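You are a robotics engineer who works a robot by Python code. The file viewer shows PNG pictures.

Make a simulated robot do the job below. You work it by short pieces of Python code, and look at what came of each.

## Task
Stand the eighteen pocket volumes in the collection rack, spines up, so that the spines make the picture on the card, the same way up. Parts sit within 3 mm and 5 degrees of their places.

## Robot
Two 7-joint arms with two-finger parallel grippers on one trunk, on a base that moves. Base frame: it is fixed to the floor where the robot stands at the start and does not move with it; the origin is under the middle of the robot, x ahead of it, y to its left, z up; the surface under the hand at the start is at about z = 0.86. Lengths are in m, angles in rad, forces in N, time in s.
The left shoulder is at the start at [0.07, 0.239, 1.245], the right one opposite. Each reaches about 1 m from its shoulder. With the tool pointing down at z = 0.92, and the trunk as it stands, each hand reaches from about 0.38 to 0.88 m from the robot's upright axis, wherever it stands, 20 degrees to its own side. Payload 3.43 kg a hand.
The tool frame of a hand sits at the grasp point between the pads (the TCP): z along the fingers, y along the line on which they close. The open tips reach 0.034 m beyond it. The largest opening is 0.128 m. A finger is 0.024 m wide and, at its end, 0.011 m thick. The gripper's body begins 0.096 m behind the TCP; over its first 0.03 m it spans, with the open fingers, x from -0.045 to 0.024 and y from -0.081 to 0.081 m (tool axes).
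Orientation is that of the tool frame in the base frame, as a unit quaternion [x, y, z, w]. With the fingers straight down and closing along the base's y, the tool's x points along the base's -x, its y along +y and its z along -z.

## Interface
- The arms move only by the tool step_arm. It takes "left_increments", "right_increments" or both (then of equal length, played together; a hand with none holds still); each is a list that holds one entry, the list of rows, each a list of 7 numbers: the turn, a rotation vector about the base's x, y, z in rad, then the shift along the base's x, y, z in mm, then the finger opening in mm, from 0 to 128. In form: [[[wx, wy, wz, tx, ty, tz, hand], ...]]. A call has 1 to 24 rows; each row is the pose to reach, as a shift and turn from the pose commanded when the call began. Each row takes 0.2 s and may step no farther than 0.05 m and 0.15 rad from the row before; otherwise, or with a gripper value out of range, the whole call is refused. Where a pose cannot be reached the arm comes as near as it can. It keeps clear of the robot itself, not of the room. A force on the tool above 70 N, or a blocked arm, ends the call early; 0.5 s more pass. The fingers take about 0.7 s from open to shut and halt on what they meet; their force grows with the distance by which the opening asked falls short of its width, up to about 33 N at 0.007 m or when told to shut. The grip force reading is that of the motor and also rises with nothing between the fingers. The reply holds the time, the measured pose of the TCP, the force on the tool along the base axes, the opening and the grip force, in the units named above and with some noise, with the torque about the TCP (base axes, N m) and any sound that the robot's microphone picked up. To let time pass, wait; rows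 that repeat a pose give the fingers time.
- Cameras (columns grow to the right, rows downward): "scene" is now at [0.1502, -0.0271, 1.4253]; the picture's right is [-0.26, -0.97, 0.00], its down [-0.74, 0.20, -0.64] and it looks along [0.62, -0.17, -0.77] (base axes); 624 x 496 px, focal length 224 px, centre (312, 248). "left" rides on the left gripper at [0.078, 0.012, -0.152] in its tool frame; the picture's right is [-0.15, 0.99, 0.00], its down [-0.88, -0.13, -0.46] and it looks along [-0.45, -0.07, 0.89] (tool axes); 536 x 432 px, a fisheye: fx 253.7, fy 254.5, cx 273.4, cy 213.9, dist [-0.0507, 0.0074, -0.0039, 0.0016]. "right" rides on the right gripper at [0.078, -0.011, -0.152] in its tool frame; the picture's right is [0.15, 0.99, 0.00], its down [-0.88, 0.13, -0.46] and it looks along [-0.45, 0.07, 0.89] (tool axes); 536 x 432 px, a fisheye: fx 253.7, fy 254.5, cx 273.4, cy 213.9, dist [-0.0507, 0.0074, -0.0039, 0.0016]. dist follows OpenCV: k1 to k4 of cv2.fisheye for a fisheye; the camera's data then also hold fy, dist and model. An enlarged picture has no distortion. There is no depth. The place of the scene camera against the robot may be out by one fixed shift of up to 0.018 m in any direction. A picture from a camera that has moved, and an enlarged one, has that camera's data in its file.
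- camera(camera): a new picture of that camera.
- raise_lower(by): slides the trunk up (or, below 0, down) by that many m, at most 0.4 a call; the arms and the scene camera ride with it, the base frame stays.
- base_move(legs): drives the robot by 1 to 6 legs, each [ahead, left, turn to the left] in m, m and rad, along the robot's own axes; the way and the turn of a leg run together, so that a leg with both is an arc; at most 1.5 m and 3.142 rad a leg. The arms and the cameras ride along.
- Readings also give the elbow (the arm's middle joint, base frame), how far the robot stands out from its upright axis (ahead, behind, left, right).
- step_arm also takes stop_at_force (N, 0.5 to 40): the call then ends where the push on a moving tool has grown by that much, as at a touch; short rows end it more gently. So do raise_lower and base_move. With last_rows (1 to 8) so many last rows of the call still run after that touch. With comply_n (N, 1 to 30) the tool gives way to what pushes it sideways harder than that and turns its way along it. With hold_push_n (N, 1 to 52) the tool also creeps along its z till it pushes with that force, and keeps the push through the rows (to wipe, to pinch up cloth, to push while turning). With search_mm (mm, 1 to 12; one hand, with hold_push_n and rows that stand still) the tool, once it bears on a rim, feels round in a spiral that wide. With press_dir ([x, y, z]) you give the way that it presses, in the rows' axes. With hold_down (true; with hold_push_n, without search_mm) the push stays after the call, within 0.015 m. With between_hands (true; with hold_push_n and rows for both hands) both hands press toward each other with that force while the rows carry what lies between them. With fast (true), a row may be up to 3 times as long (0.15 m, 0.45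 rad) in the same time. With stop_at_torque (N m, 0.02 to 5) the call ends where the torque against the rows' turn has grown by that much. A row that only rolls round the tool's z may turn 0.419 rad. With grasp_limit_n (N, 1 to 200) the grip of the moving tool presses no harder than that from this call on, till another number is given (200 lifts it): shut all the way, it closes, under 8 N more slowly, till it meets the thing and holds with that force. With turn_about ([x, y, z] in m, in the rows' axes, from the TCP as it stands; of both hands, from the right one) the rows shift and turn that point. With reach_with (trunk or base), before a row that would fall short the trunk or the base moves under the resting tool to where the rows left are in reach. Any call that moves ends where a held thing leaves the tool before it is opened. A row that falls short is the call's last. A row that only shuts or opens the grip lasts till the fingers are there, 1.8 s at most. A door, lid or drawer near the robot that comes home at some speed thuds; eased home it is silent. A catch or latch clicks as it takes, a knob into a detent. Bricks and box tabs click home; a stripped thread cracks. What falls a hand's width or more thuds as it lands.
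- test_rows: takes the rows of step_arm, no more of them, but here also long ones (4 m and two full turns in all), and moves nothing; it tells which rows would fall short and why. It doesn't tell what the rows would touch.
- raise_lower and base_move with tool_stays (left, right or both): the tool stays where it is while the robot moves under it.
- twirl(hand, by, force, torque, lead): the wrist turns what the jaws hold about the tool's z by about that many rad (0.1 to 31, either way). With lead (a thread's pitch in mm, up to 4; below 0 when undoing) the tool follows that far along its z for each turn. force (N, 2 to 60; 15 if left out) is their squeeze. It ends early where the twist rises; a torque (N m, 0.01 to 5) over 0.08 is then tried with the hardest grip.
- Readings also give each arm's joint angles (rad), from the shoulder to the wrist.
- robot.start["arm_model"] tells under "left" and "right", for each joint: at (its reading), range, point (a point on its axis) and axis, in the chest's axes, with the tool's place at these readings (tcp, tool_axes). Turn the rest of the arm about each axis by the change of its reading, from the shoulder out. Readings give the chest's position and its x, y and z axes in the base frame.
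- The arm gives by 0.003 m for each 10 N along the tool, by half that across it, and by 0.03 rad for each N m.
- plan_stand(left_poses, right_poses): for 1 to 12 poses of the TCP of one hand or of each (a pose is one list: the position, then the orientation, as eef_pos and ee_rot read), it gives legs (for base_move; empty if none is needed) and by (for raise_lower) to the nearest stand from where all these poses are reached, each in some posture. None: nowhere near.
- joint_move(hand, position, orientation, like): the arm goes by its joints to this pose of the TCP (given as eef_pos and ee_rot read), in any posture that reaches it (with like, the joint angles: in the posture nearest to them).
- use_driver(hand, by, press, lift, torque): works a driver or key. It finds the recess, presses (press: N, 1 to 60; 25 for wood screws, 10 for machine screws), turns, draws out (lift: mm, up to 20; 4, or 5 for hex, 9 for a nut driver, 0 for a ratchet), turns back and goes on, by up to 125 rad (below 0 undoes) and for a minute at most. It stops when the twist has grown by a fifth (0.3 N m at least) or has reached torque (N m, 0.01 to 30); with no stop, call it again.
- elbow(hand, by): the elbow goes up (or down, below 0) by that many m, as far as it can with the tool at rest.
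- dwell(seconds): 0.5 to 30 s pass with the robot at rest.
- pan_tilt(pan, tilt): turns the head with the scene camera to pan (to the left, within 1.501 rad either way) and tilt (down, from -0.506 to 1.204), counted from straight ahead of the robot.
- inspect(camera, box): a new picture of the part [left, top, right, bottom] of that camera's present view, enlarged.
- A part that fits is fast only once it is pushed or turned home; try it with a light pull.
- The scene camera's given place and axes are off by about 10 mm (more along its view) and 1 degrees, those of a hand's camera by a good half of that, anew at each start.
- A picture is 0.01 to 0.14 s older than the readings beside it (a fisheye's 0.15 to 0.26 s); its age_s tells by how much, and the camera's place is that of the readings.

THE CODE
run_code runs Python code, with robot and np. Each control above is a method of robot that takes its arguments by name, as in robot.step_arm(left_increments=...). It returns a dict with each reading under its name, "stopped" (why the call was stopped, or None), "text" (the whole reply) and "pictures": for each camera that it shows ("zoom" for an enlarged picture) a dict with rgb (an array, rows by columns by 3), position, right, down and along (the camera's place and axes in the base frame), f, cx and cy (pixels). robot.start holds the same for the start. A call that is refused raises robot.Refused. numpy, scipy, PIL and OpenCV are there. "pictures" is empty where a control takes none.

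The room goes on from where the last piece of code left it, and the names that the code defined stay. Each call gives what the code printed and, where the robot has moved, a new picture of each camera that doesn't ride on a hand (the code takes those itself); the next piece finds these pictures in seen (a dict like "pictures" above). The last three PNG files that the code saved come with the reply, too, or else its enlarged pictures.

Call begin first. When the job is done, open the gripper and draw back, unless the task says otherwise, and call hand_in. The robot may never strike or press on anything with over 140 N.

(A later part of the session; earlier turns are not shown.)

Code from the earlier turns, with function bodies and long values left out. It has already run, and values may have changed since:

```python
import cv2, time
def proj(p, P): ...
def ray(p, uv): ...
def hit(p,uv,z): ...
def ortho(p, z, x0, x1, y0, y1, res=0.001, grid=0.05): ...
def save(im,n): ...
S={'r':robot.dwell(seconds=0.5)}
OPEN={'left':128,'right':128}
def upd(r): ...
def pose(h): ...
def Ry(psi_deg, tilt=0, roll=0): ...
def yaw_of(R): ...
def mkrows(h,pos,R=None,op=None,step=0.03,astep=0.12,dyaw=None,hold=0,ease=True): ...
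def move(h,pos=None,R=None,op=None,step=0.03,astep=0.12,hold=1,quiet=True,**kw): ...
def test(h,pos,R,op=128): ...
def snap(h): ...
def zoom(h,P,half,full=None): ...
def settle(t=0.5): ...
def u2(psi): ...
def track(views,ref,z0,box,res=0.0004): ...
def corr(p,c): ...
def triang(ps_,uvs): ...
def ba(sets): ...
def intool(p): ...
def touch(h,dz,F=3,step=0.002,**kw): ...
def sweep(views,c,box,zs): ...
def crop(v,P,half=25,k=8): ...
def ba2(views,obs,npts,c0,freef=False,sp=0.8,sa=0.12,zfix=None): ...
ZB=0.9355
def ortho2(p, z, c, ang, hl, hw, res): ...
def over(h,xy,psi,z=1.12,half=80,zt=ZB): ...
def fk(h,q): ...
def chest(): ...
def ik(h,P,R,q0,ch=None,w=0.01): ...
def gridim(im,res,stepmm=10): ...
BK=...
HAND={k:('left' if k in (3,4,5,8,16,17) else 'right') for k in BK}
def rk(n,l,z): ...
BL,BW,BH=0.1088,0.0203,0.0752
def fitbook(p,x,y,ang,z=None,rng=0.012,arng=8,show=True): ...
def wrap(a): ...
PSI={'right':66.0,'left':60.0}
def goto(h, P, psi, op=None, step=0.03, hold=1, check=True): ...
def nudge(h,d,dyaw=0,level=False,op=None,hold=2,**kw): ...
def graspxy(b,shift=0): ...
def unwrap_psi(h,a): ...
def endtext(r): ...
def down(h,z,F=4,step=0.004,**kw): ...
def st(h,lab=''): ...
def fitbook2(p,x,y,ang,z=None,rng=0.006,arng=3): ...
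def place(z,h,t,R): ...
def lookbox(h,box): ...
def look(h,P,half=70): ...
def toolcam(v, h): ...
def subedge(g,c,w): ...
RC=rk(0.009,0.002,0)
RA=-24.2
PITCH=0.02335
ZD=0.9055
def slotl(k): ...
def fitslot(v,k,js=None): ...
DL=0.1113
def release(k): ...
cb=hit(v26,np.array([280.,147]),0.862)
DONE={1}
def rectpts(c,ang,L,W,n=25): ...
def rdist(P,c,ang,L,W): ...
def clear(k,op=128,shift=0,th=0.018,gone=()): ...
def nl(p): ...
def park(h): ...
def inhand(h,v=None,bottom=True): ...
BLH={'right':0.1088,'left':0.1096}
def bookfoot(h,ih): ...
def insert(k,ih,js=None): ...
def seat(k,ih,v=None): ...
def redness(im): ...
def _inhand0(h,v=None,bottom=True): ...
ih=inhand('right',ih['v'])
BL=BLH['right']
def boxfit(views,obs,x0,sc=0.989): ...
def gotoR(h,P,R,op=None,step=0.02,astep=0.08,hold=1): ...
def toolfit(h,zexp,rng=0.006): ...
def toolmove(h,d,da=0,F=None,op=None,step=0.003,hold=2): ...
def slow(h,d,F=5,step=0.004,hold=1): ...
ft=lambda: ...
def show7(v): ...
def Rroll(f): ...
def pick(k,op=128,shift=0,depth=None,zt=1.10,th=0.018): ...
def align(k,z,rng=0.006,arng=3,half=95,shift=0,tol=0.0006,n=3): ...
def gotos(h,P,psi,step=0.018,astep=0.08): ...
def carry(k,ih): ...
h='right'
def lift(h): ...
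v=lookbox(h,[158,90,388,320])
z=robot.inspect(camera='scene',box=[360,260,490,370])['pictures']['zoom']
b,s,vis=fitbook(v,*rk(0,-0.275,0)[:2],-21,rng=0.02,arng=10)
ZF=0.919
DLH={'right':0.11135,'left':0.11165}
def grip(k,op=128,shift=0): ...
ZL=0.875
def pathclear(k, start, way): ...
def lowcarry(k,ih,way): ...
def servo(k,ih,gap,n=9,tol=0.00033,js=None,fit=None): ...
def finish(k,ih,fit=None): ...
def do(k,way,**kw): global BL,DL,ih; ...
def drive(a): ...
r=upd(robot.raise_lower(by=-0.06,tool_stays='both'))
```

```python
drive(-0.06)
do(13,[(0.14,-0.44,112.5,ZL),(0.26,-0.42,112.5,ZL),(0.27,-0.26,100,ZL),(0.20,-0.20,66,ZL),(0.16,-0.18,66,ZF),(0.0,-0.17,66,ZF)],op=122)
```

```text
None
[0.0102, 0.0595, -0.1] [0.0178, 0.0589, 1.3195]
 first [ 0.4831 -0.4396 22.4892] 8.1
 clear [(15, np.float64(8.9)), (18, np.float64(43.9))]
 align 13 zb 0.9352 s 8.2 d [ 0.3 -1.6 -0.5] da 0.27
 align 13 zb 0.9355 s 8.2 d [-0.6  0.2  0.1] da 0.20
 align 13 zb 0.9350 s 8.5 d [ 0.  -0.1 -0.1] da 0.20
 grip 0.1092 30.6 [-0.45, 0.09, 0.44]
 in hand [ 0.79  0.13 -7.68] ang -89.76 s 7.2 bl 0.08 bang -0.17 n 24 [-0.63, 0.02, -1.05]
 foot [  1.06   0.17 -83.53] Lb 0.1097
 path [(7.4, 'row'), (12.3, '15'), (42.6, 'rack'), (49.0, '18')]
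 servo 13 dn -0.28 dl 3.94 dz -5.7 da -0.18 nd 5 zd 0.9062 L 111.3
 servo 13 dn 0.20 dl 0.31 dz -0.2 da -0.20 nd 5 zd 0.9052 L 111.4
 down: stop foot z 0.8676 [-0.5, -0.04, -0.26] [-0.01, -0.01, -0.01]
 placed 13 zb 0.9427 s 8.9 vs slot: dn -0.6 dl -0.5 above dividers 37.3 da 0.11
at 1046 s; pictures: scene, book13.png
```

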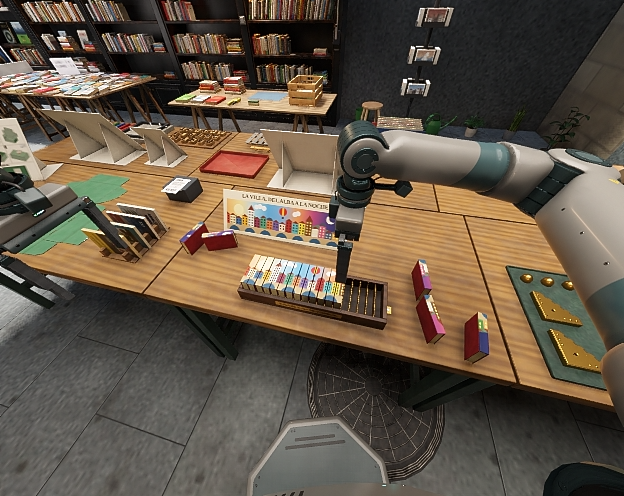

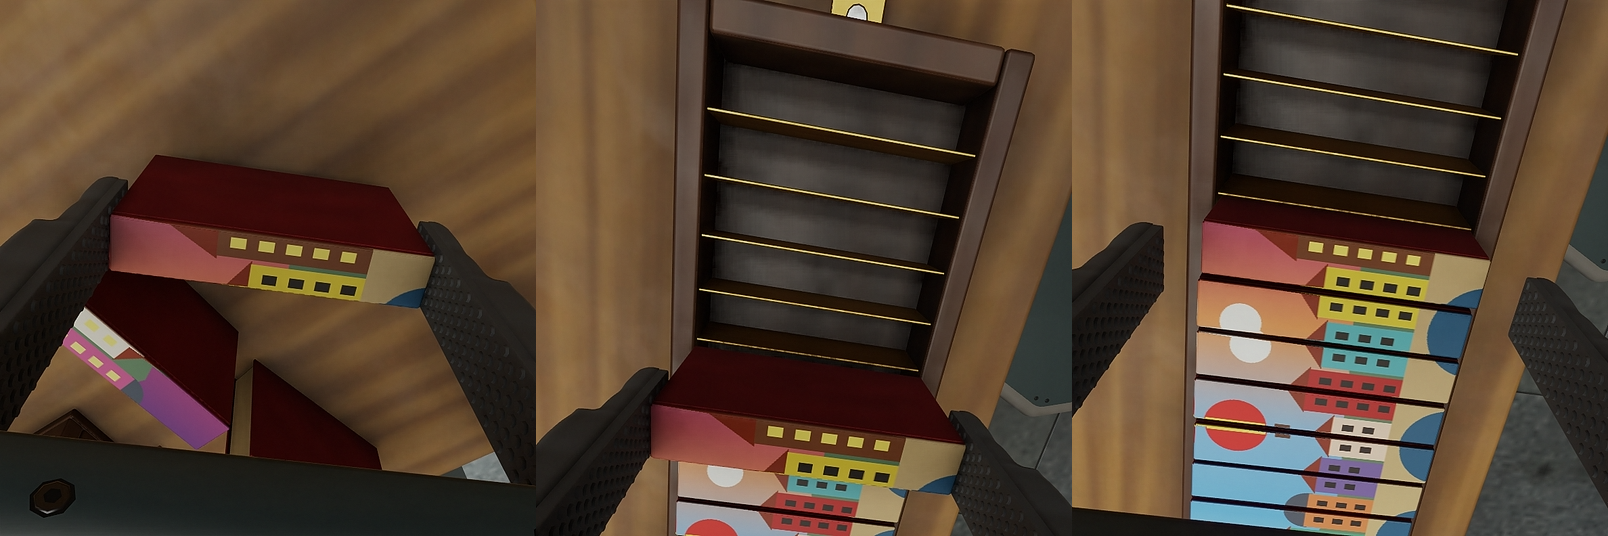

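```python
h='right'; b=BK[15]; psi=b[2]-180
goto(h,[b[0],b[1],1.08],psi,op=128); settle()
v=look(h,[b[0],b[1],ZB],80); b,zb,s,vis=fitbook2(v,*b); print(np.round(b,4),zb,s); BK[15]=b
goto(h,[b[0],b[1],0.99],b[2]-180,op=56); settle()
r=down(h,ZB-0.027+0.034,F=3); print(endtext(r)); settle()
v=lookbox(h,[158,60,388,290]); save(v['rgb'],'a.png')
if not endtext(r):
    nudge(h,[0,0,0],op=26,hold=2); nudge(h,[0,0,0],op=0,hold=2); r=settle(); print(r['right_opening'],r['right_grip_force'],r['right_mean force'])
    z0=pose(h)[0][2]; slow(h,[0,0,0.008],F=None)
    gotos(h,rk(0.16,-0.33,z0+0.009),PSI[h],step=0.012); gotos(h,rk(0.23,-0.37,z0+0.009),PSI[h],step=0.012)
    r=down(h,z0-0.005,F=2.5,step=0.0012); print(endtext(r),pose(h)[0][2]-z0); r=settle(); print(r['right_opening'],r['right_mean force'])
```

```text
[  0.511   -0.3625 160.812 ] 0.9348608440534764 7.970108985900879
[]
0.0205 32.5 [-0.36, -0.2, -0.59]
["stopped in row 12 (right hand): the force on the tool changed by as much as was asked; the commanded pose now lies on the row's line, as far along as the tool got"] -0.0008000000000000229
0.0205 [-0.12, -0.33, -0.25]
at 1066 s; pictures: scene, a.png
```

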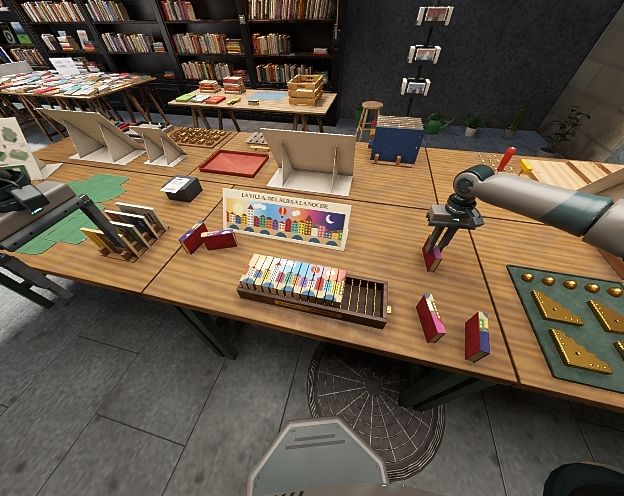

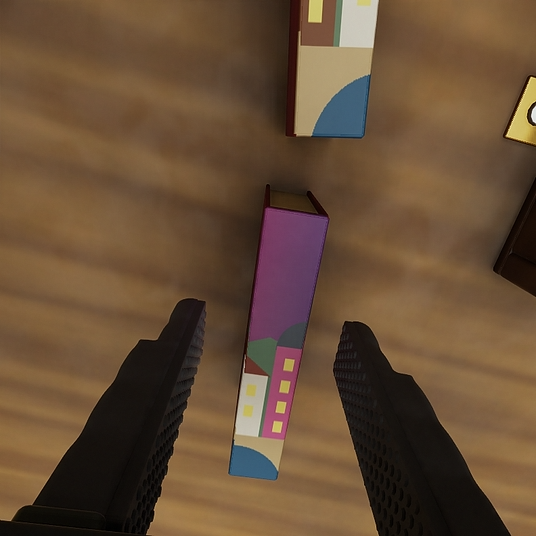

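```python
nudge(h,[0,0,0],op=56,hold=3); slow(h,[0,0,0.07],F=None,step=0.015); nudge(h,[0,0,0.04],op=128,hold=2); settle()
g=(*rk(0.23,-0.37,0)[:2],BK[15][2]); v=look(h,[g[0],g[1],ZB],80); b,zb,s,vis=fitbook2(v,*g); print(np.round(b,4),zb,s); BK[15]=b
if s>6.5: do(14,[(0.04,-0.30,-102,ZL),(0.17,-0.26,-102,ZL),(0.20,-0.20,-102,ZL),(0.20,-0.20,66,ZL),(0.16,-0.18,66,ZF),(0.0,-0.17,66,ZF)],zt=1.07)
```

```text
[  0.6016  -0.4521 160.5689] 0.9341991618015664 7.674725532531738
 first [  0.3863  -0.3206 167.8661] 7.3
 clear [(18, np.float64(65.3)), ('row', np.float64(97.6))]
 align 14 zb 0.9348 s 6.9 d [-0.4 -0.4  0.4] da 0.21
 align 14 zb 0.9349 s 6.9 d [-0.2  0.4  0. ] da 0.21
 grip 0.1091 30.6 [-0.31, -0.29, 0.24]
 in hand [ 0.4   0.18 -7.55] ang -89.97 s 6.3 bl 0.51 bang 0.04 n 24 [-0.16, 0.14, -1.19]
 foot [  1.07   0.28 -83.3 ] Lb 0.1097
 path [(7.6, 'row'), (42.6, 'rack'), (55.6, 'card'), (66.4, '18')]
move err 3.3 mm 0.58 deg [-0.8  1.2 -3. ]
 servo 14 dn 0.08 dl 3.25 dz -5.2 da 0.06 nd 4 zd 0.9064 L 111.4
 servo 14 dn 0.47 dl 0.49 dz 0.5 da 0.06 nd 4 zd 0.9065 L 111.4
 servo 14 dn -0.45 dl 0.26 dz -0.1 da 0.04 nd 4 zd 0.9054 L 111.4
 down: stop foot z 0.8665 [0.19, 0.2, -0.77] [0.01, -0.01, 0.01]
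 placed 14 zb 0.9447 s 8.9 vs slot: dn -0.4 dl -1.3 above dividers 39.0 da 0.01
at 1120 s; pictures: scene, book14.png
```

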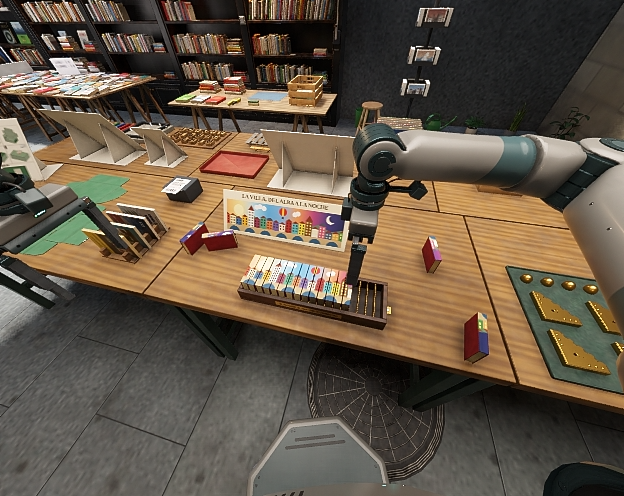

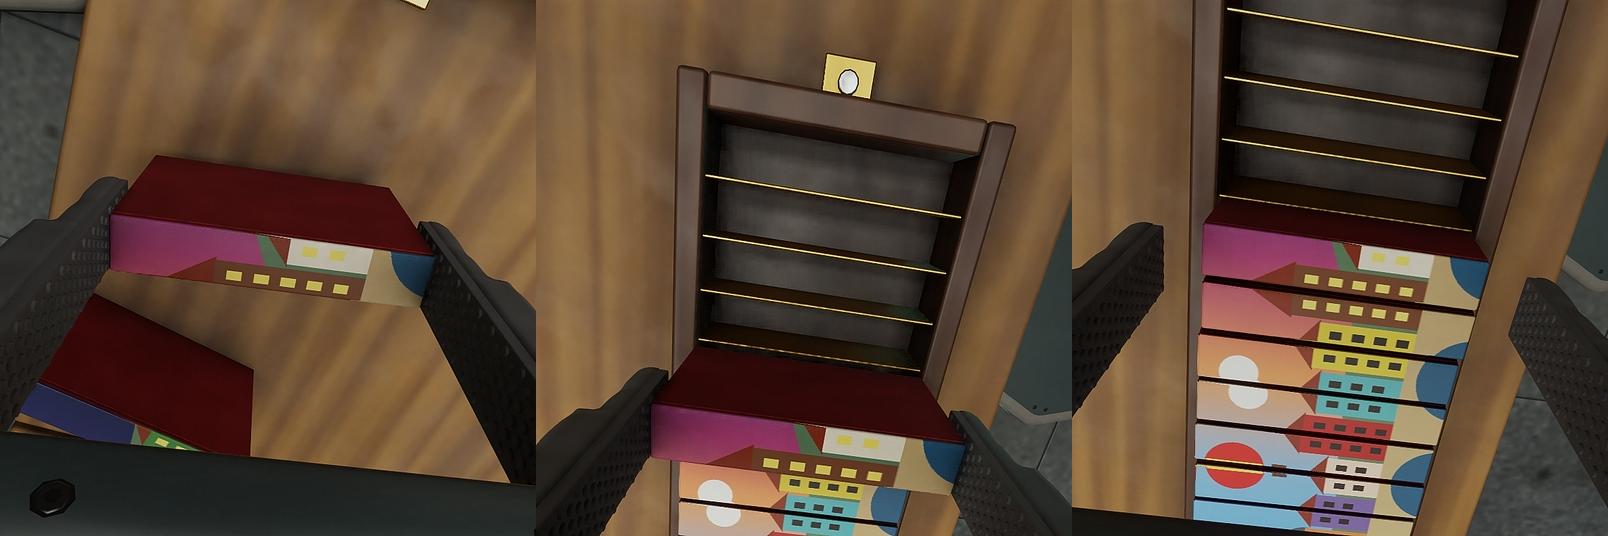

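```python
ref18=[]
for dn,dl,dz in ((0,0,0),(0.002,-0.003,0.004),(-0.001,0.002,-0.001)):
    gotos(h,rk(dn,slotl(18)-0.001+dl,0.997+dz),RA+90); settle(); v=lookbox(h,[168,40,378,250]); fs=fitslot(v,18,[15,16,17]); ref18.append((v,fs)); print(np.round(nl(fs['c']),4),fs['c'][2],fs['ang'],fs['L'],len(fs['D']))
def endim(v,fs,res=0.0002):
    q=dict(v); q['position']=v['position']-(fs['c']-rk(0,slotl(18),ZD))
    return ortho2(q,0.908,rk(0,-0.225,0),fs['ang'],0.08,0.03,res)
save(np.hstack([endim(*r_) for r_ in ref18]),'a.png')
p=pose(h)[0]; goto(h,[p[0],p[1],1.07],PSI[h])
do(15,[(0.20,-0.24,-109,ZL),(0.20,-0.22,66,ZL),(0.16,-0.20,66,ZF),(0.0,-0.18,66,ZF)],zt=1.07)
```

```text
[-0.0009 -0.1988] 0.9055518567164491 -24.352669888235262 0.11122944619177627 3
[ 0.001  -0.1988] 0.9074180823370667 -24.221381292564256 0.11116275765061728 3
[-0.0004 -0.1979] 0.9054684418767024 -24.180646054026134 0.11123461189897152 3
 first [  0.6039  -0.4517 160.5683] 7.6
 clear [(18, np.float64(155.2)), ('row', np.float64(276.4))]
 align 15 zb 0.9340 s 7.2 d [-0.2 -0.3 -0.6] da -0.21
 align 15 zb 0.9355 s 7.4 d [-0.1 -0.3 -2.1] da -0.21
 align 15 zb 0.9352 s 7.6 d [ 0.   0.5 -0.2] da -0.21
 grip 0.1092 30.8 [-0.34, -0.46, 0.18]
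 in hand [ 0.88  0.11 -8.21] ang -90.23 s 6.8 bl 0.27 bang 0.01 n 24 [0.09, 0.07, -1.08]
 foot [ 1.260e+00  8.000e-02 -8.378e+01] Lb 0.1098
 path [(7.6, 'row'), (42.6, 'rack'), (84.8, 'card'), (160.4, '18')]
 servo 15 dn 0.23 dl 5.12 dz -5.5 da -0.06 nd 3 zd 0.9061 L 111.4
 servo 15 dn 0.36 dl 0.94 dz -0.1 da -0.07 nd 3 zd 0.9046 L 111.3
 servo 15 dn -0.36 dl 0.09 dz 0.1 da -0.06 nd 3 zd 0.9056 L 111.2
 down: stop foot z 0.8664 [0.06, -0.24, -0.68] [0.0, -0.01, -0.02]
 placed 15 zb 0.9460 s 8.8 vs slot: dn 0.0 dl -2.1 above dividers 40.9 da 0.02
at 1179 s; pictures: scene, a.png, book15.png
```

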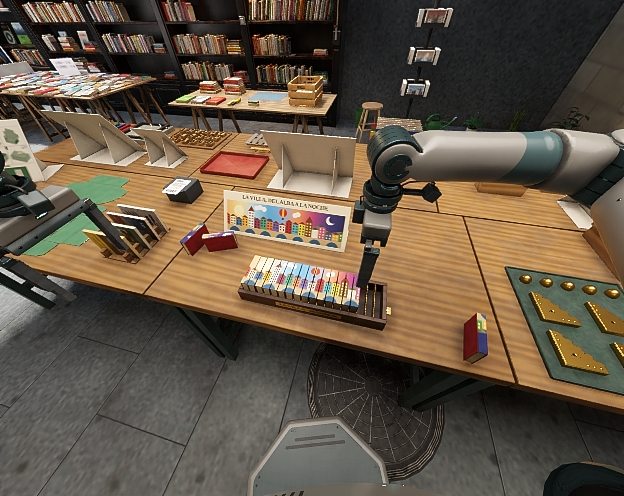

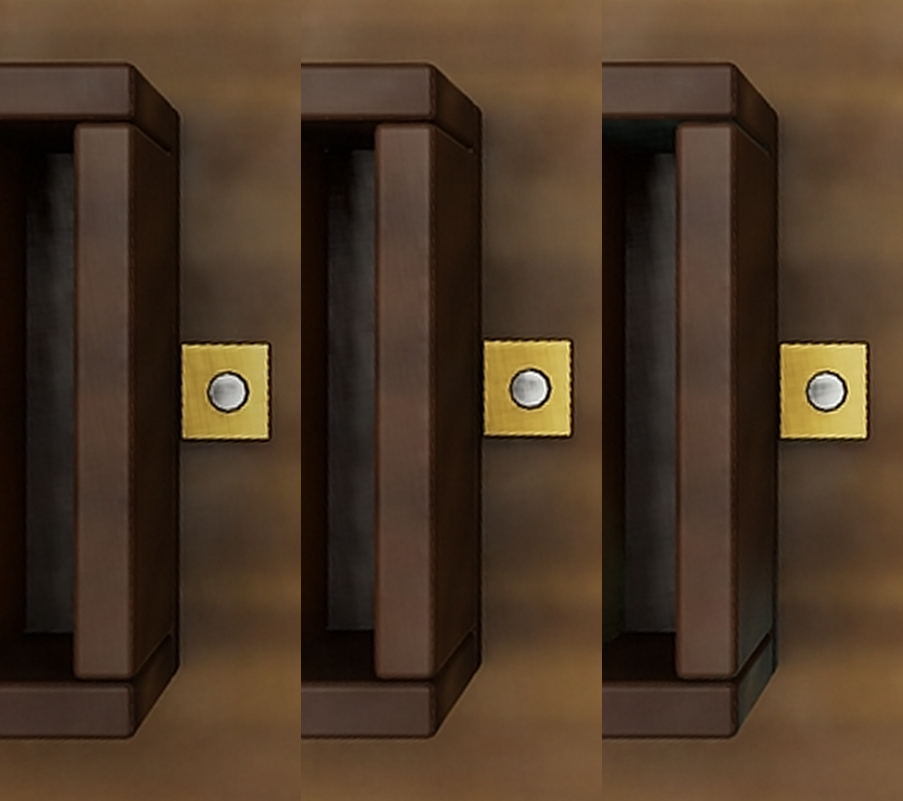

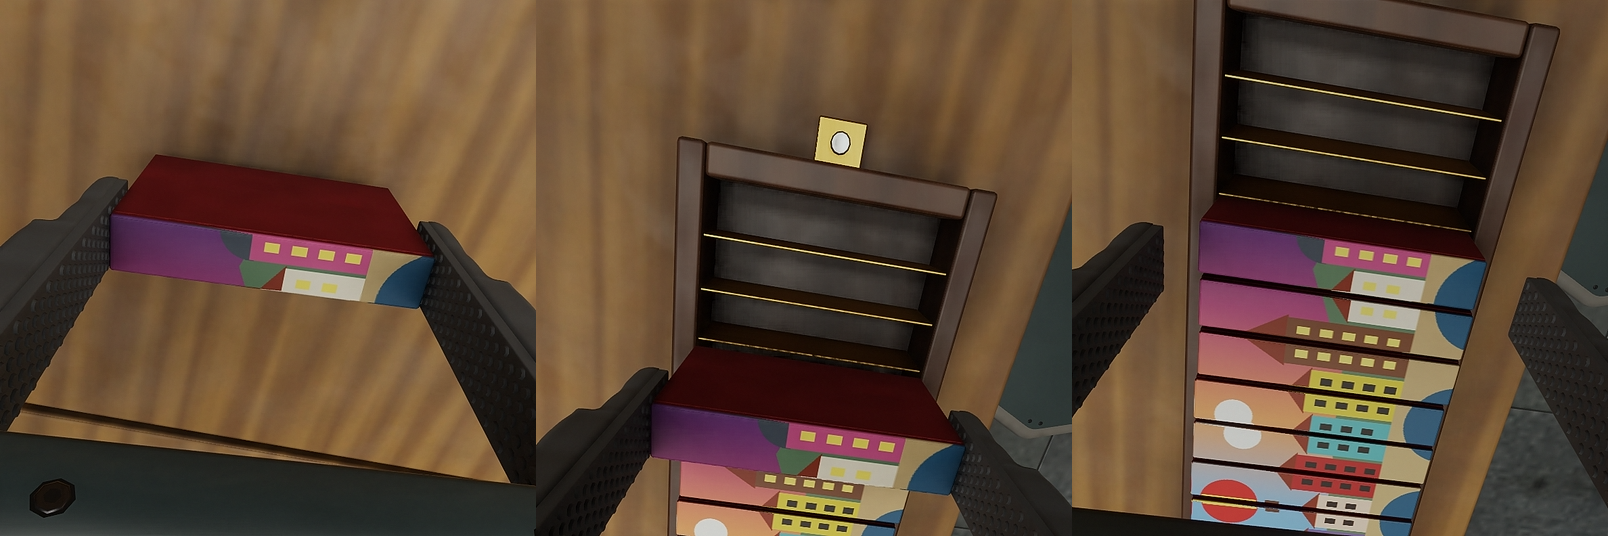

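```python
goto('right',[0.50,-0.50,1.13],30)
r=upd(robot.base_move(legs=[[0.07,0,-0.17]])); print(r['stopped']); r=settle(); print(r['robot x, y, heading'],r['chest position'])
for hh in PSI: PSI[hh]+=wrap(yaw_of(pose(hh)[1])-PSI[hh])
r=upd(robot.raise_lower(by=-0.04,tool_stays='both')); print(r['stopped'],r['chest position'],PSI,r['left_eef_pos'],r['right_eef_pos'])
for lab,seq in ((16,[(0.123,0.388,0,0.95),(0.135,0.3,-24,0.96),(0.135,0,-24,0.96),(0.16,-0.17,-24,0.96),(0.16,-0.17,66,0.96),(0,-0.18,66,1.0)]),(17,[(0.112,0.487,238,1.1),(0.112,0.487,238,0.95),(0.11,0.33,156,0.96),(0.16,-0.17,156,0.96),(0.16,-0.17,66,0.96),(0,-0.19,66,1.0)])):
    q=np.array(S['r']['left_joint angles']); q[6]+=np.radians(seq[0][2]-PSI['left'])
    for n,l,psi,z in seq:
        q,ep,ea,el=ik('left',rk(n,l,z),Ry(psi),q); print(lab,np.round(q,2),round(ep*1000,1),round(ea,3))
```

```text
None
[0.0841, 0.0445, -0.267] [0.0849, 0.0448, 1.328]
None [0.0855, 0.0443, 1.2901] {'right': np.float64(20.148509642256784), 'left': np.float64(56.36085317648232)} [0.6793, 0.3483, 1.1399] [0.4678, -0.5857, 1.1287]
16 [ 1.21  0.92 -1.28  1.48 -1.78  1.55 -2.35] 0.0 0.0
16 [ 1.25  0.82 -1.32  1.58 -1.79  1.59 -2.57] 0.0 0.0
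16 [ 1.26  0.33 -1.37  1.64 -1.86  1.68 -2.03] 0.0 0.0
16 [ 1.28 -0.06 -1.4   1.29 -1.9   1.66 -1.98] 0.0 0.0
16 [ 1.14 -0.1  -1.18  1.29 -2.12  1.83 -0.49] 0.0 0.0
16 [ 1.1  -0.04 -1.24  1.85 -1.97  2.01  0.  ] 0.0 0.0
17 [ 1.44  1.   -1.22  1.32 -1.7   1.79  1.57] 0.0 0.0
17 [ 1.22  0.99 -1.27  1.29 -1.75  1.52  1.56] 0.0 0.0
17 [ 1.26  0.91 -1.36  1.63 -1.76  1.55  0.55] 0.0 0.0
17 [ 1.31 -0.06 -1.44  1.29 -1.87  1.64  1.17] 0.0 0.0
17 [ 1.37 -0.05 -1.53  1.29 -1.78  1.56 -0.38] 0.0 0.0
17 [ 1.37 -0.01 -1.52  1.83 -1.75  1.67  0.11] 0.0 0.0
at 1186 s; pictures: scene
```

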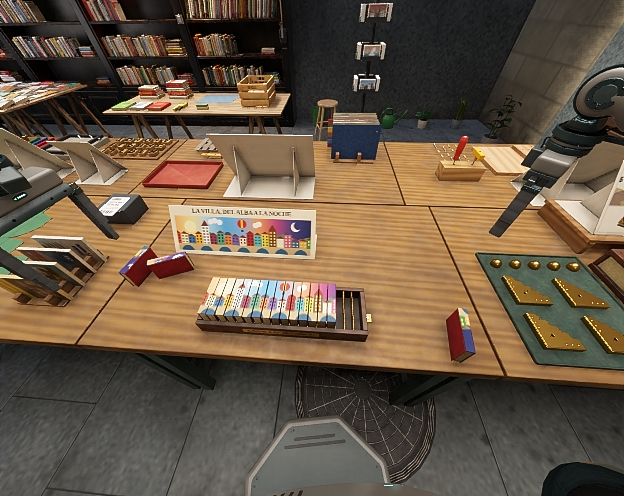

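```python
h='left'
do(16,[(0.135,0.32,-24,ZL),(0.135,-0.12,-24,ZL),(0.165,-0.175,-24,ZL),(0.165,-0.175,66,ZL),(0.16,-0.19,66,ZF),(0.0,-0.19,66,ZF)],op=124)
```

```text
first [  0.8153   0.283  -89.9987] 7.3
 clear [('card', np.float64(37.8)), (17, np.float64(11.4))]
 align 16 zb 0.9359 s 7.3 d [-0.3 -0.1  0.2] da -0.04
 align 16 zb 0.9365 s 6.8 d [-0.9 -0.2  0.8] da 0.28
 align 16 zb 0.9363 s 6.9 d [-0.  -0.3 -0.3] da 0.17
 grip 0.1095 31.0 [-0.13, 0.32, 0.31]
 in hand [ 0.98  0.71 -8.19] ang -89.74 s 6.5 bl -0.14 bang -0.12 n 24 [0.34, -0.07, -1.76]
 foot [  0.71   0.63 -82.89] Lb 0.1102
 path [(7.1, 'row'), (15.8, '17'), (36.8, 'rack'), (38.4, 'card')]
move err 3.4 mm 0.37 deg [-3.3  0.1  1. ]
move err 3.5 mm 0.43 deg [ 3.2 -1.2 -0.8]
 in-hand changed [-1.7046815  -1.0270319  -1.73130183]
Traceback (most recent call last):
  File "code77", line 3, in <module>
    do(16,[(0.135,0.32,-24,ZL),(0.135,-0.12,-24,ZL),(0.165,-0.175,-24,ZL),(0.165,-0.175,66,ZL),(0.16,-0.19,66,ZF),(0.0,-0.19,66,ZF)],op=124)
    ~~^^^^^^^^^^^^^^^^^^^^^^^^^^^^^^^^^^^^^^^^^^^^^^^^^^^^^^^^^^^^^^^^^^^^^^^^^^^^^^^^^^^^^^^^^^^^^^^^^^^^^^^^^^^^^^^^^^^^^^^^^^^^^^^^^^^^^^
  File "code70", line 62, in do
    lowcarry(k,ih,way); finish(k,ih)
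                        ~~~~~~^^^^^^
  File "code70", line 54, in finish
    if np.abs(dv[:2]).max()>0.7 or abs(dv[2])>1.5: print(' in-hand changed',dv); raise RuntimeError('slipped')
                                                                                 ^^^^^^^^^^^^^^^^^^^^^^^^^^^^^
RuntimeError: slipped
at 1224 s; pictures: scene, 1568_zoom.png, 1575_zoom.png, 1594_zoom.png
```

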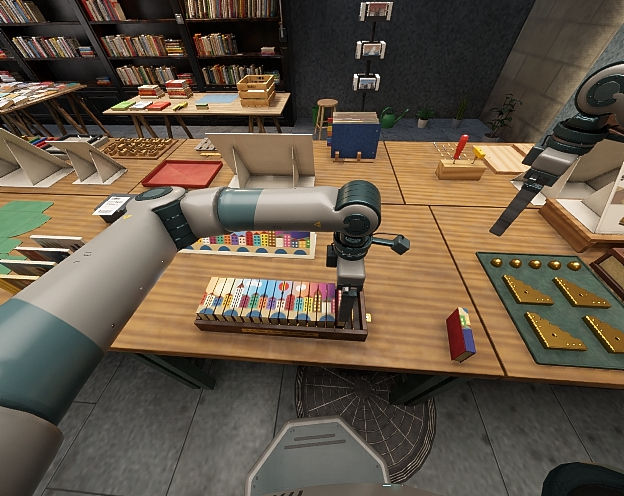

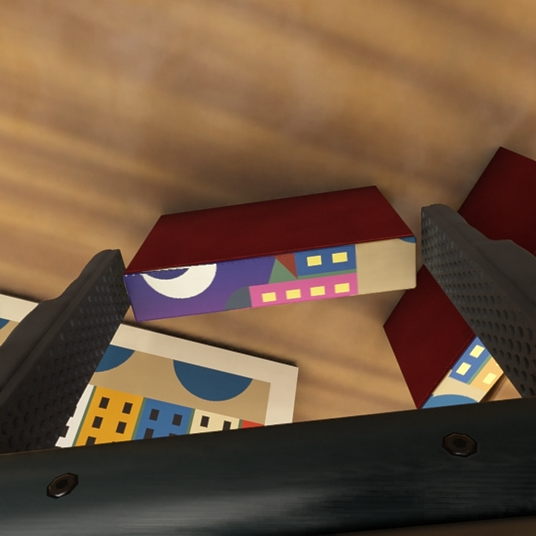

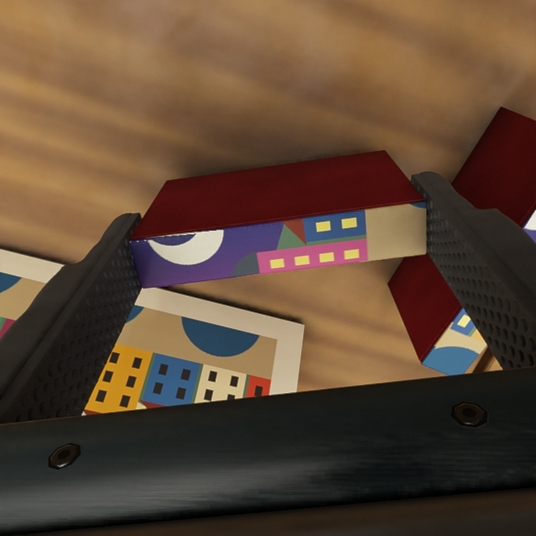

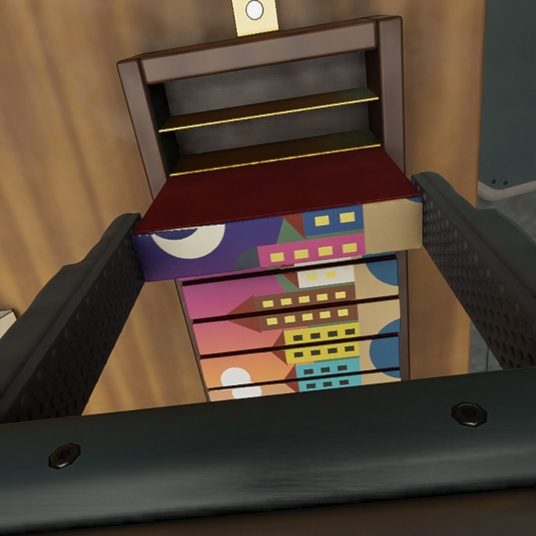

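```python
r=settle(); print(r['left_opening'],r['left_grip_force'],r['left_mean force'])
slow(h,[0,0,0.004],F=None); p=pose(h)[0]; gotos(h,rk(0,-0.285,p[2]),PSI[h],step=0.012); settle()
ih_old=ih; ih=inhand(h)
for o in (ih_old,ih): print(np.round(o['top']*1000,2),'ang %.2f s %.1f bl %.2f bang %.2f n %d'%(o['ang'],o['s'],o['bl']*1000,o['bang'],o['nb']),np.round(o['foot']*1000,2),o['Lb'])
save(np.hstack([ih_old['v']['rgb'],ih['v']['rgb'],cv2.resize(ih['vis'],(250,536))]),'a.png')
```

```text
0.1095 30.9 [0.17, 0.15, -1.32]
[ 0.98  0.71 -8.19] ang -89.74 s 6.5 bl -0.14 bang -0.12 n 24 [  0.71   0.63 -82.89] 0.11022844596488972
[-0.77 -0.34 -9.77] ang -89.95 s 7.4 bl 0.73 bang 0.20 n 24 [  0.79   0.57 -88.03] 0.10863799235787658
at 1228 s; pictures: scene, a.png
```

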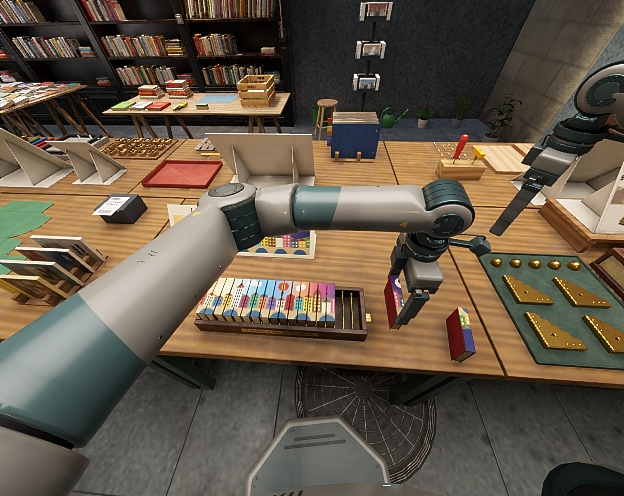

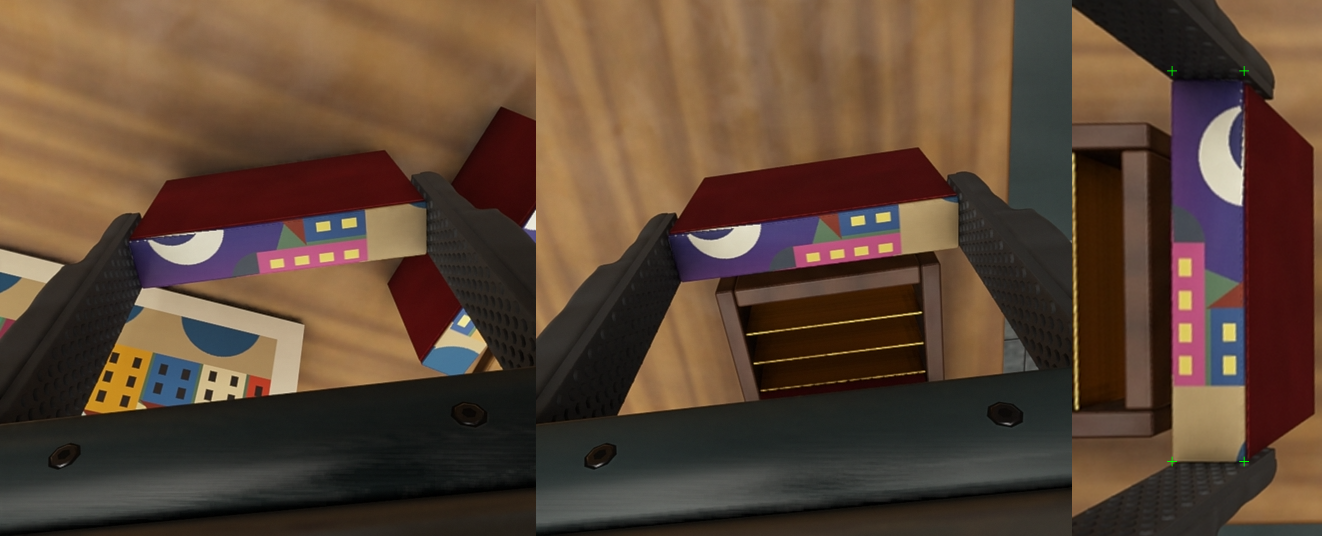

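```python
ZEXP=-0.009
def _inhand0(h,v=None,bottom=True):
    v=lookbox(h,[158,100,388,330]) if v is None else v
    q=toolcam(v,h)
    b,zb,s,vis=fitbook2(q,0.001,0,-90,ZEXP,rng=0.005,arng=3)
    out=dict(top=np.array([b[0],b[1],zb]),ang=b[2],s=s,vis=vis,v=v)
    if bottom:
        res=0.0002; c=np.array([b[0],b[1],0])-BW/2*u2(b[2]+90)
        im=ortho2(q,zb-BH,c,b[2],0.062,0.008,res); f=cv2.GaussianBlur(np.sqrt(im.astype(np.float32))*16,(0,0),1.2); H,W=im.shape[:2]; cy,cx=(H-1)/2,(W-1)/2
        rows=np.arange(int(cy-230),int(cy+231),20); g=f[...,1]; rd=redness(im); e=[]
        for r in rows:
            pr_=rd[r-8:r+9].mean(0); i=5
            while i<W-8 and pr_[i]>0.5*np.median(pr_[3:15]): i+=1
            e.append(subedge(np.maximum(np.gradient(g[r-8:r+9].mean(0)),0)+1e-6,np.clip(i,6,W-7),5))
        e=np.array(e); X=(cy-rows)*res; Y=(cx-e)*res; m=np.abs(Y-np.median(Y))<0.001
        for _ in range(2): A=np.polyfit(X[m],Y[m],1); m=np.abs(np.polyval(A,X)-Y)<0.00025
        out['bl']=A[1]; out['bang']=np.degrees(A[0]); out['bres']=np.std(np.polyval(A,X[m])-Y[m]); out['bim']=im; out['nb']=m.sum()
        if m.sum()<14: raise RuntimeError('foot edge unclear')
    return out
ZEXP=-0.0133; settle(2.0); ih=o=inhand(h)
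print(np.round(o['top']*1000,2),'ang %.2f s %.1f bl %.2f bang %.2f n %d'%(o['ang'],o['s'],o['bl']*1000,o['bang'],o['nb']),np.round(o['foot']*1000,2),o['Lb'])
if abs(o['foot'][2]+0.088)<0.001:
    lowcarry(16,ih,[]); finish(16,ih); ZEXP=-0.009
```

```text
[  1.     0.61 -13.37] ang -89.72 s 7.6 bl -0.05 bang -0.02 n 24 [  0.79   0.56 -87.98] 0.11026216809076976
 path [(7.1, 'row'), (141.4, '18'), (149.6, 'card'), (624.9, '17')]
 servo 16 dn 1.30 dl 2.68 dz -5.4 da 0.13 nd 2 zd 0.9074 L 111.7
 servo 16 dn 0.43 dl 0.60 dz -0.1 da 0.14 nd 2 zd 0.9077 L 111.7
 servo 16 dn 0.29 dl 0.56 dz -0.4 da 0.14 nd 2 zd 0.9076 L 111.7
 servo 16 dn 0.15 dl -0.59 dz 0.2 da 0.15 nd 2 zd 0.9073 L 111.7
 servo 16 dn 0.14 dl -0.63 dz 0.3 da 0.15 nd 2 zd 0.9075 L 111.7
 servo 16 dn -0.15 dl 0.50 dz -0.2 da 0.15 nd 2 zd 0.9071 L 111.7
 servo 16 dn -0.11 dl 0.39 dz 0.2 da 0.14 nd 2 zd 0.9075 L 111.7
 down: stop foot z 0.8694 [0.11, 0.28, 0.25] [0.02, -0.04, 0.01]
 placed 16 zb 0.9439 s 8.5 vs slot: dn -0.4 dl -0.0 above dividers 36.5 da -0.06
at 1252 s; pictures: scene, book16.png
```

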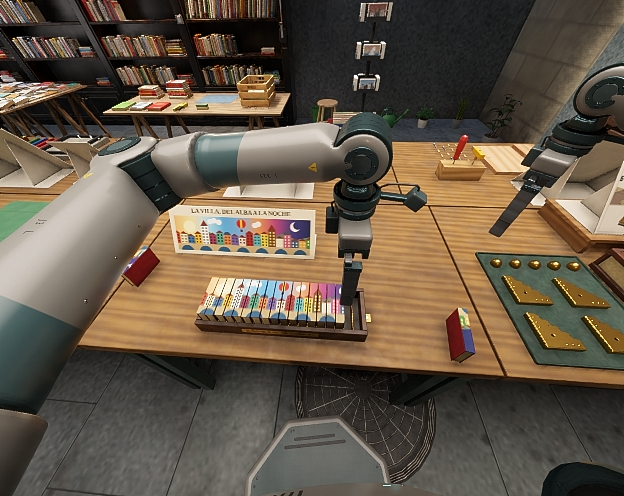

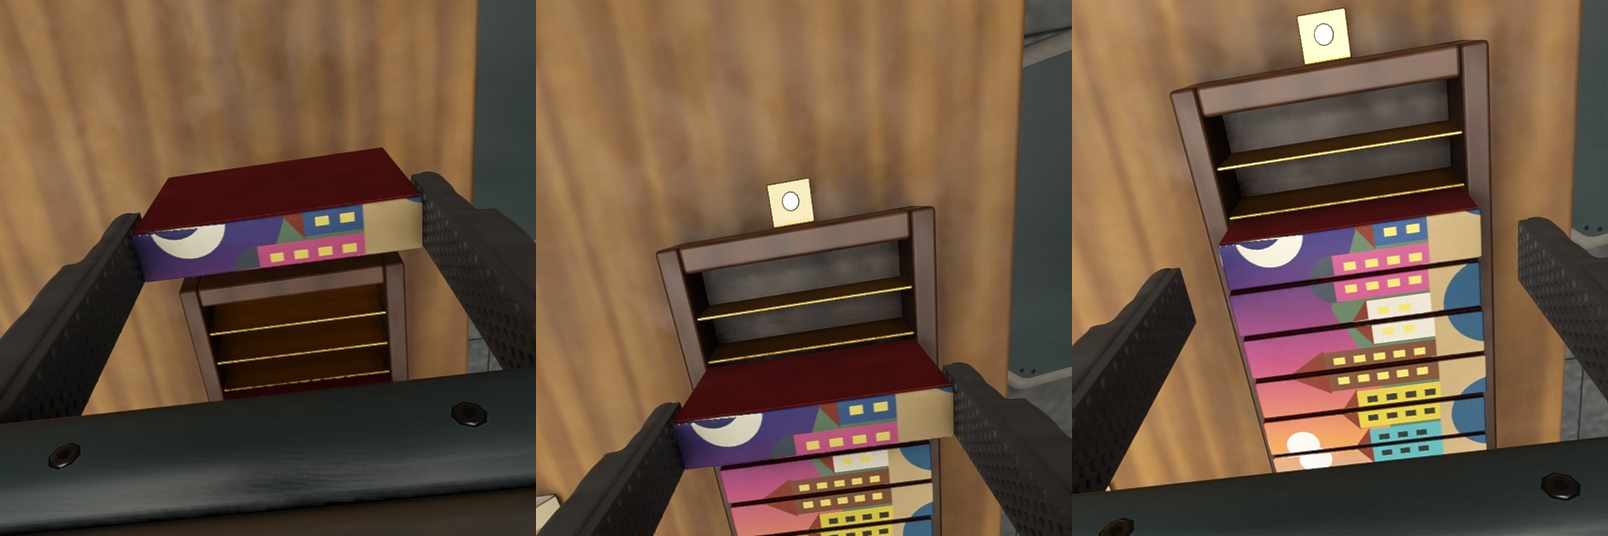

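```python
def lowpath(k,ih,way):
    h=HAND[k]; fz=-ih['foot'][2]+(0.002 if h=='left' else 0); p=pose(h)[0]
    cl=pathclear(k,(*nl(p),PSI[h],p[2]-fz),way); print(' path',cl)
    if any(d<8 for d,j in cl): raise RuntimeError('path tight')
    for n,l,psi,z in way: gotos(h,rk(n,l,z+fz),psi,step=0.015,astep=0.1)
def showih(o): print(np.round(o['top']*1000,2),'ang %.2f s %.1f bl %.2f bang %.2f n %d'%(o['ang'],o['s'],o['bl']*1000,o['bang'],o['nb']),np.round(o['foot']*1000,2),o['Lb'])
gotos(h,rk(0.06,0.25,1.11),150,step=0.03,astep=0.12)
BL=BLH['left']; DL=DLH['left']
ih=pick(17); showih(ih)
lowpath(17,ih,[(0.10,0.44,PSI[h],ZL),(0.11,0.34,156,ZL),(0.135,0.30,156,ZL),(0.135,-0.12,156,ZL),(0.165,-0.175,156,ZL),(0.165,-0.19,66,ZL),(0.16,-0.20,66,ZF)])
settle(); ih=inhand(h); showih(ih); save(ih['v']['rgb'],'a.png')
```

```text
first [  0.8463   0.3748 148.2652] 6.8
 clear [('card', np.float64(175.7)), ('card', np.float64(64.2))]
 align 17 zb 0.9354 s 7.4 d [0.5 2.2 1.2] da 0.19
 align 17 zb 0.9380 s 6.4 d [-0.2 -0.6  0. ] da 0.19
 align 17 zb 0.9366 s 6.9 d [-0.4 -0.4  2.3] da 0.19
 align 17 zb 0.9364 s 6.9 d [-0.5 -0.6  0.2] da 0.08
 align 17 zb 0.9367 s 6.8 d [ 0.7 -0.1  0.2] da 0.12
 align 17 zb 0.9363 s 6.9 d [ 0.7 -0.3 -0.2] da 0.12
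 grip 0.1091 30.6 [-0.5, -0.05, -0.05]
 in hand [ 1.57  0.58 -8.59] ang -89.67 s 6.3 bl -0.33 bang -0.18 n 24 [0.11, 0.05, -1.15]
[ 1.57  0.58 -8.59] ang -89.67 s 6.3 bl -0.33 bang -0.18 n 24 [  0.99   0.36 -82.86] 0.11042312616192354
 path [(29.0, 'card'), (36.8, 'rack'), (56.6, 'row'), (236.3, '18')]
[ 1.55  0.56 -8.46] ang -89.67 s 6.4 bl -0.26 bang -0.19 n 24 [  1.     0.38 -82.62] 0.11047338030717188
at 1299 s; pictures: scene, a.png
```

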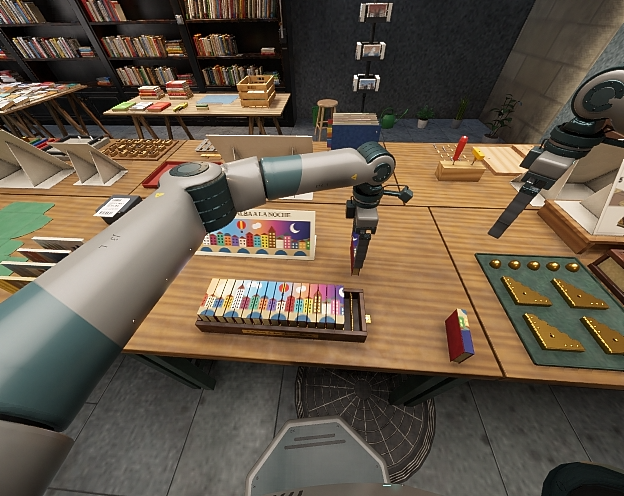

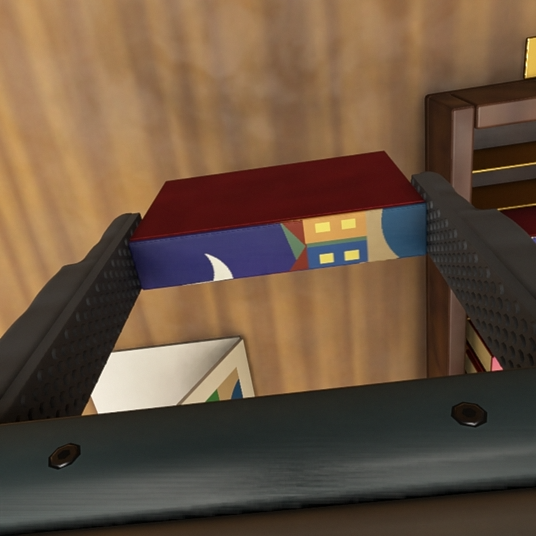

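```python
lowcarry(17,ih,[(0.0,-0.20,66,ZF)])
for i in range(3):
    settle(); v=lookbox(h,[168,40,378,250])
    try:
        fs=fitslot(v,17); print(np.round(fs['D'],4),fs['sc']); break
    except RuntimeError as e:
        print(e); r=slow(h,0.0015*u2(RA+90),F=3)
finish(17,ih); 
```

```text
path [(7.3, 'row'), (118.1, 'card'), (224.3, '18')]
[[ 1.700e+01 -1.857e-01  5.237e-01 -1.000e-04  1.128e-01]] 0.9897476784462687
 servo 17 dn -0.84 dl 3.56 dz -3.6 da 0.59 nd 1 zd 0.9079 L 111.7
 servo 17 dn -0.11 dl 0.30 dz -0.0 da 0.05 nd 1 zd 0.9079 L 111.7
 down: stop foot z 0.8688 [-0.28, -0.34, -0.25] [0.02, 0.07, 0.01]
 placed 17 zb 0.9459 s 7.8 vs slot: dn 0.8 dl -0.6 above dividers 37.9 da -0.01
at 1317 s; pictures: scene, book17.png
```

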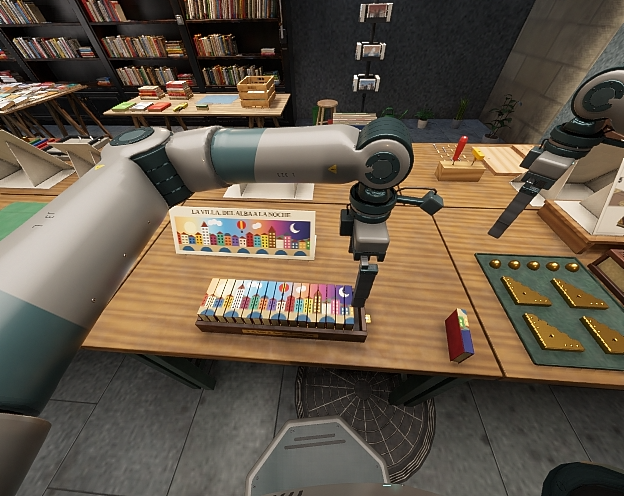

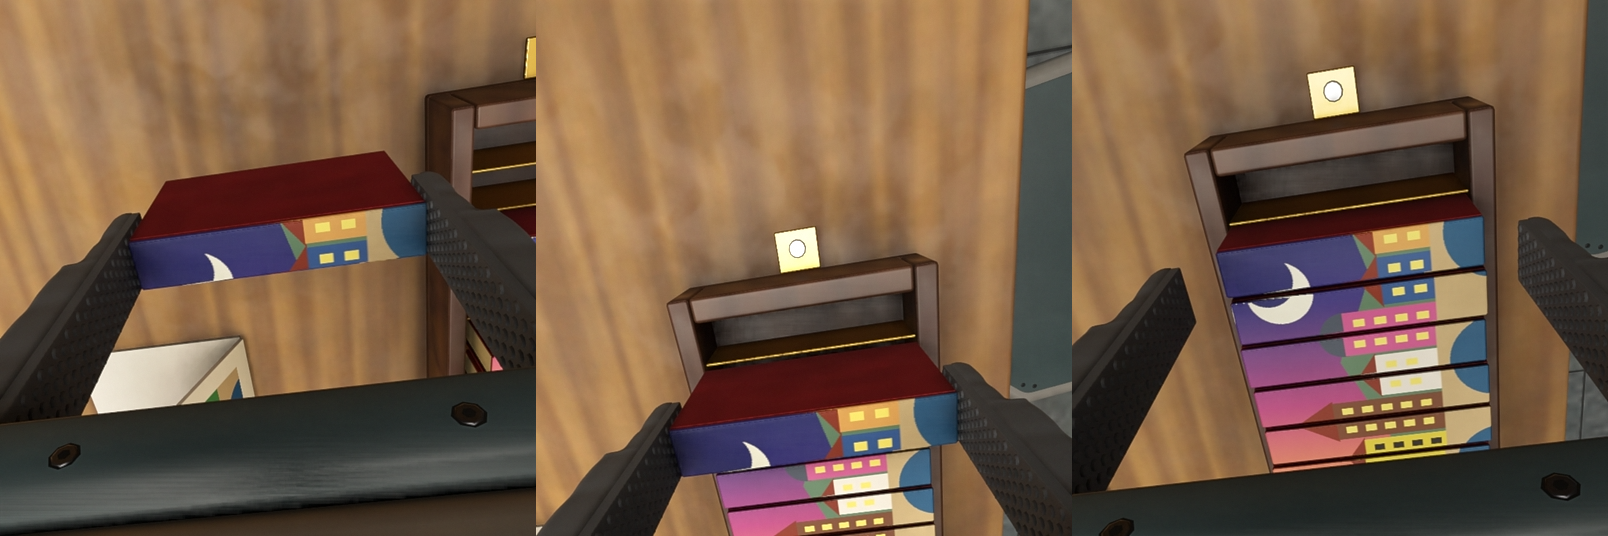

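```python
def rawend(v):
    res=0.0002; lc=-0.222
    im=ortho2(v,0.908,rk(0,lc,0),RA,0.08,0.03,res); H,W=im.shape[:2]; cy,cx=(H-1)/2,(W-1)/2
    g=cv2.GaussianBlur(np.sqrt(im.astype(np.float32))*16,(0,0),1.3)
    rows=np.arange(int(cy-220),int(cy+221),20); B=g[...,2]+g[...,1]
    e=[]
    for r in rows:
        pr_=B[r-9:r+10].mean(0); sm=np.convolve(-np.gradient(pr_),np.ones(3)/3,'same'); e.append(subedge(np.maximum(sm,0)+1e-6,cx,32))
    e=np.array(e); m=np.abs(e-np.median(e))<6; A=np.polyfit(rows[m]-cy,e[m],1); da=np.degrees(A[0]); rs=np.std(np.polyval(A,rows[m]-cy)-e[m])
    ends=[]
    for sg in (-1,1):
        c0=int(np.polyval(A,sg*310)); pr_=g[:,c0-55:c0-15,0].mean(1); ends.append(subedge(np.maximum(sg*np.gradient(pr_),0)+1e-6,cy+sg*337,22))
    n=(cy-np.mean(ends))*res+np.radians(da)*0.007; Wd=(ends[1]-ends[0])*res
    return rk(n,lc+(cx-A[1])*res,0.908),RA+da,Wd,rs,m.sum()
cal=[]
for v,fs in ref18:
    c,a,Wd,rs,m=rawend(v); sc=(v['position'][2]-fs['c'][2]-0.0025)/(v['position'][2]-0.908); c2=v['position']+(c-v['position'])*sc; d=fs['c']-c2
    cal.append((d@u2(fs['ang']),d@u2(fs['ang']+90),fs['ang']-a,Wd*sc)); print(np.round(np.array(cal[-1])*[1000,1000,1,1000],2),round(rs,2),m)
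cal=np.mean(cal,0)
def fitend(v):
    c,a,Wd,rs,m=rawend(v); sc=cal[3]/Wd; c2=v['position']+(c-v['position'])*sc; a=a+cal[2]
    if m<15 or rs>1.5: raise RuntimeError('end wall unclear')
    return dict(c=c2+cal[0]*u2(a)+cal[1]*u2(a+90)-[0,0,0.0025],ang=a,L=Wd,D=[0]*m)
gotos('left',[0.66,0.37,1.14],60,step=0.03,astep=0.12)
r=upd(robot.base_move(legs=[[-0.07,0,0.17]])); print(r['stopped']); r=settle(); print(r['robot x, y, heading'],r['chest position'])
for hh in PSI: PSI[hh]+=wrap(yaw_of(pose(hh)[1])-PSI[hh])
r=upd(robot.raise_lower(by=0.04,tool_stays='both')); print(r['stopped'],r['chest position'],PSI)
```

```text
[ 0.0000e+00  2.2140e+01 -7.0000e-02  1.3544e+02] 0.22 23
[ 6.0000e-02  2.2130e+01 -1.1000e-01  1.3525e+02] 0.3 23
[ 1.0000e-02  2.2160e+01 -1.0000e-01  1.3537e+02] 0.24 22
None
[0.0095, 0.0569, -0.097] [0.0159, 0.0586, 1.2969]
None [0.018, 0.0582, 1.3335] {'right': np.float64(29.90715808182884), 'left': np.float64(69.95564895792225)}
at 1326 s; pictures: scene
```

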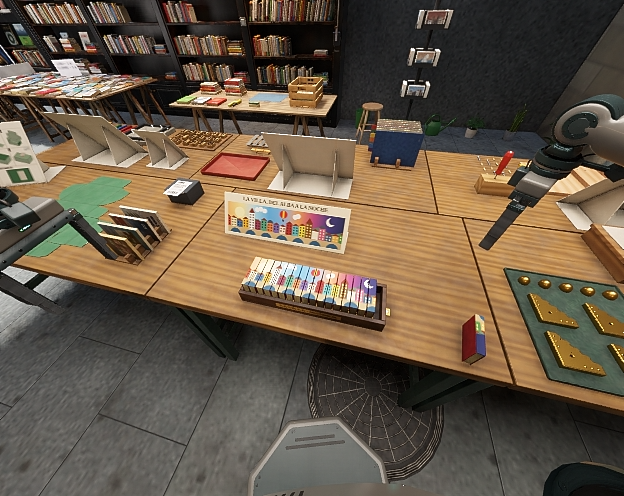

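```python
h='right'; BL=BLH[h]; DL=DLH[h]
ih=pick(18,zt=1.07); showih(ih)
lowpath(18,ih,[(0.12,-0.42,PSI[h],ZL),(0.12,-0.38,66,ZL),(0.02,-0.30,66,ZL),(0.0,-0.285,66,ZF)])
settle(); ih=inhand(h); showih(ih); save(ih['v']['rgb'],'a.png')
```

```text
first [  0.3174  -0.4129 144.8   ] 7.5
 clear [('row', np.float64(221.0)), ('row', np.float64(239.3))]
 align 18 zb 0.9343 s 6.8 d [-0.7 -0.1 -2. ] da 0.08
 align 18 zb 0.9356 s 7.2 d [0.3 0.4 0.1] da 0.23
 align 18 zb 0.9359 s 7.9 d [0.5 0.1 0. ] da 0.19
 grip 0.1095 31.2 [0.63, 0.75, 1.82]
 in hand [ 0.43 -0.09 -7.67] ang -89.73 s 6.9 bl 0.46 bang -0.25 n 24 [-0.2, -0.35, -0.88]
[ 0.43 -0.09 -7.67] ang -89.73 s 6.9 bl 0.46 bang -0.25 n 24 [  1.13   0.13 -83.7 ] 0.10959516205067435
 path [(53.8, 'rack'), (88.9, 'row'), (240.9, 'card')]
[ 1.12  0.28 -8.72] ang -89.87 s 7.3 bl 0.14 bang -0.12 n 24 [  1.16   0.16 -83.56] 0.11017827658881017
at 1362 s; pictures: scene, a.png
```

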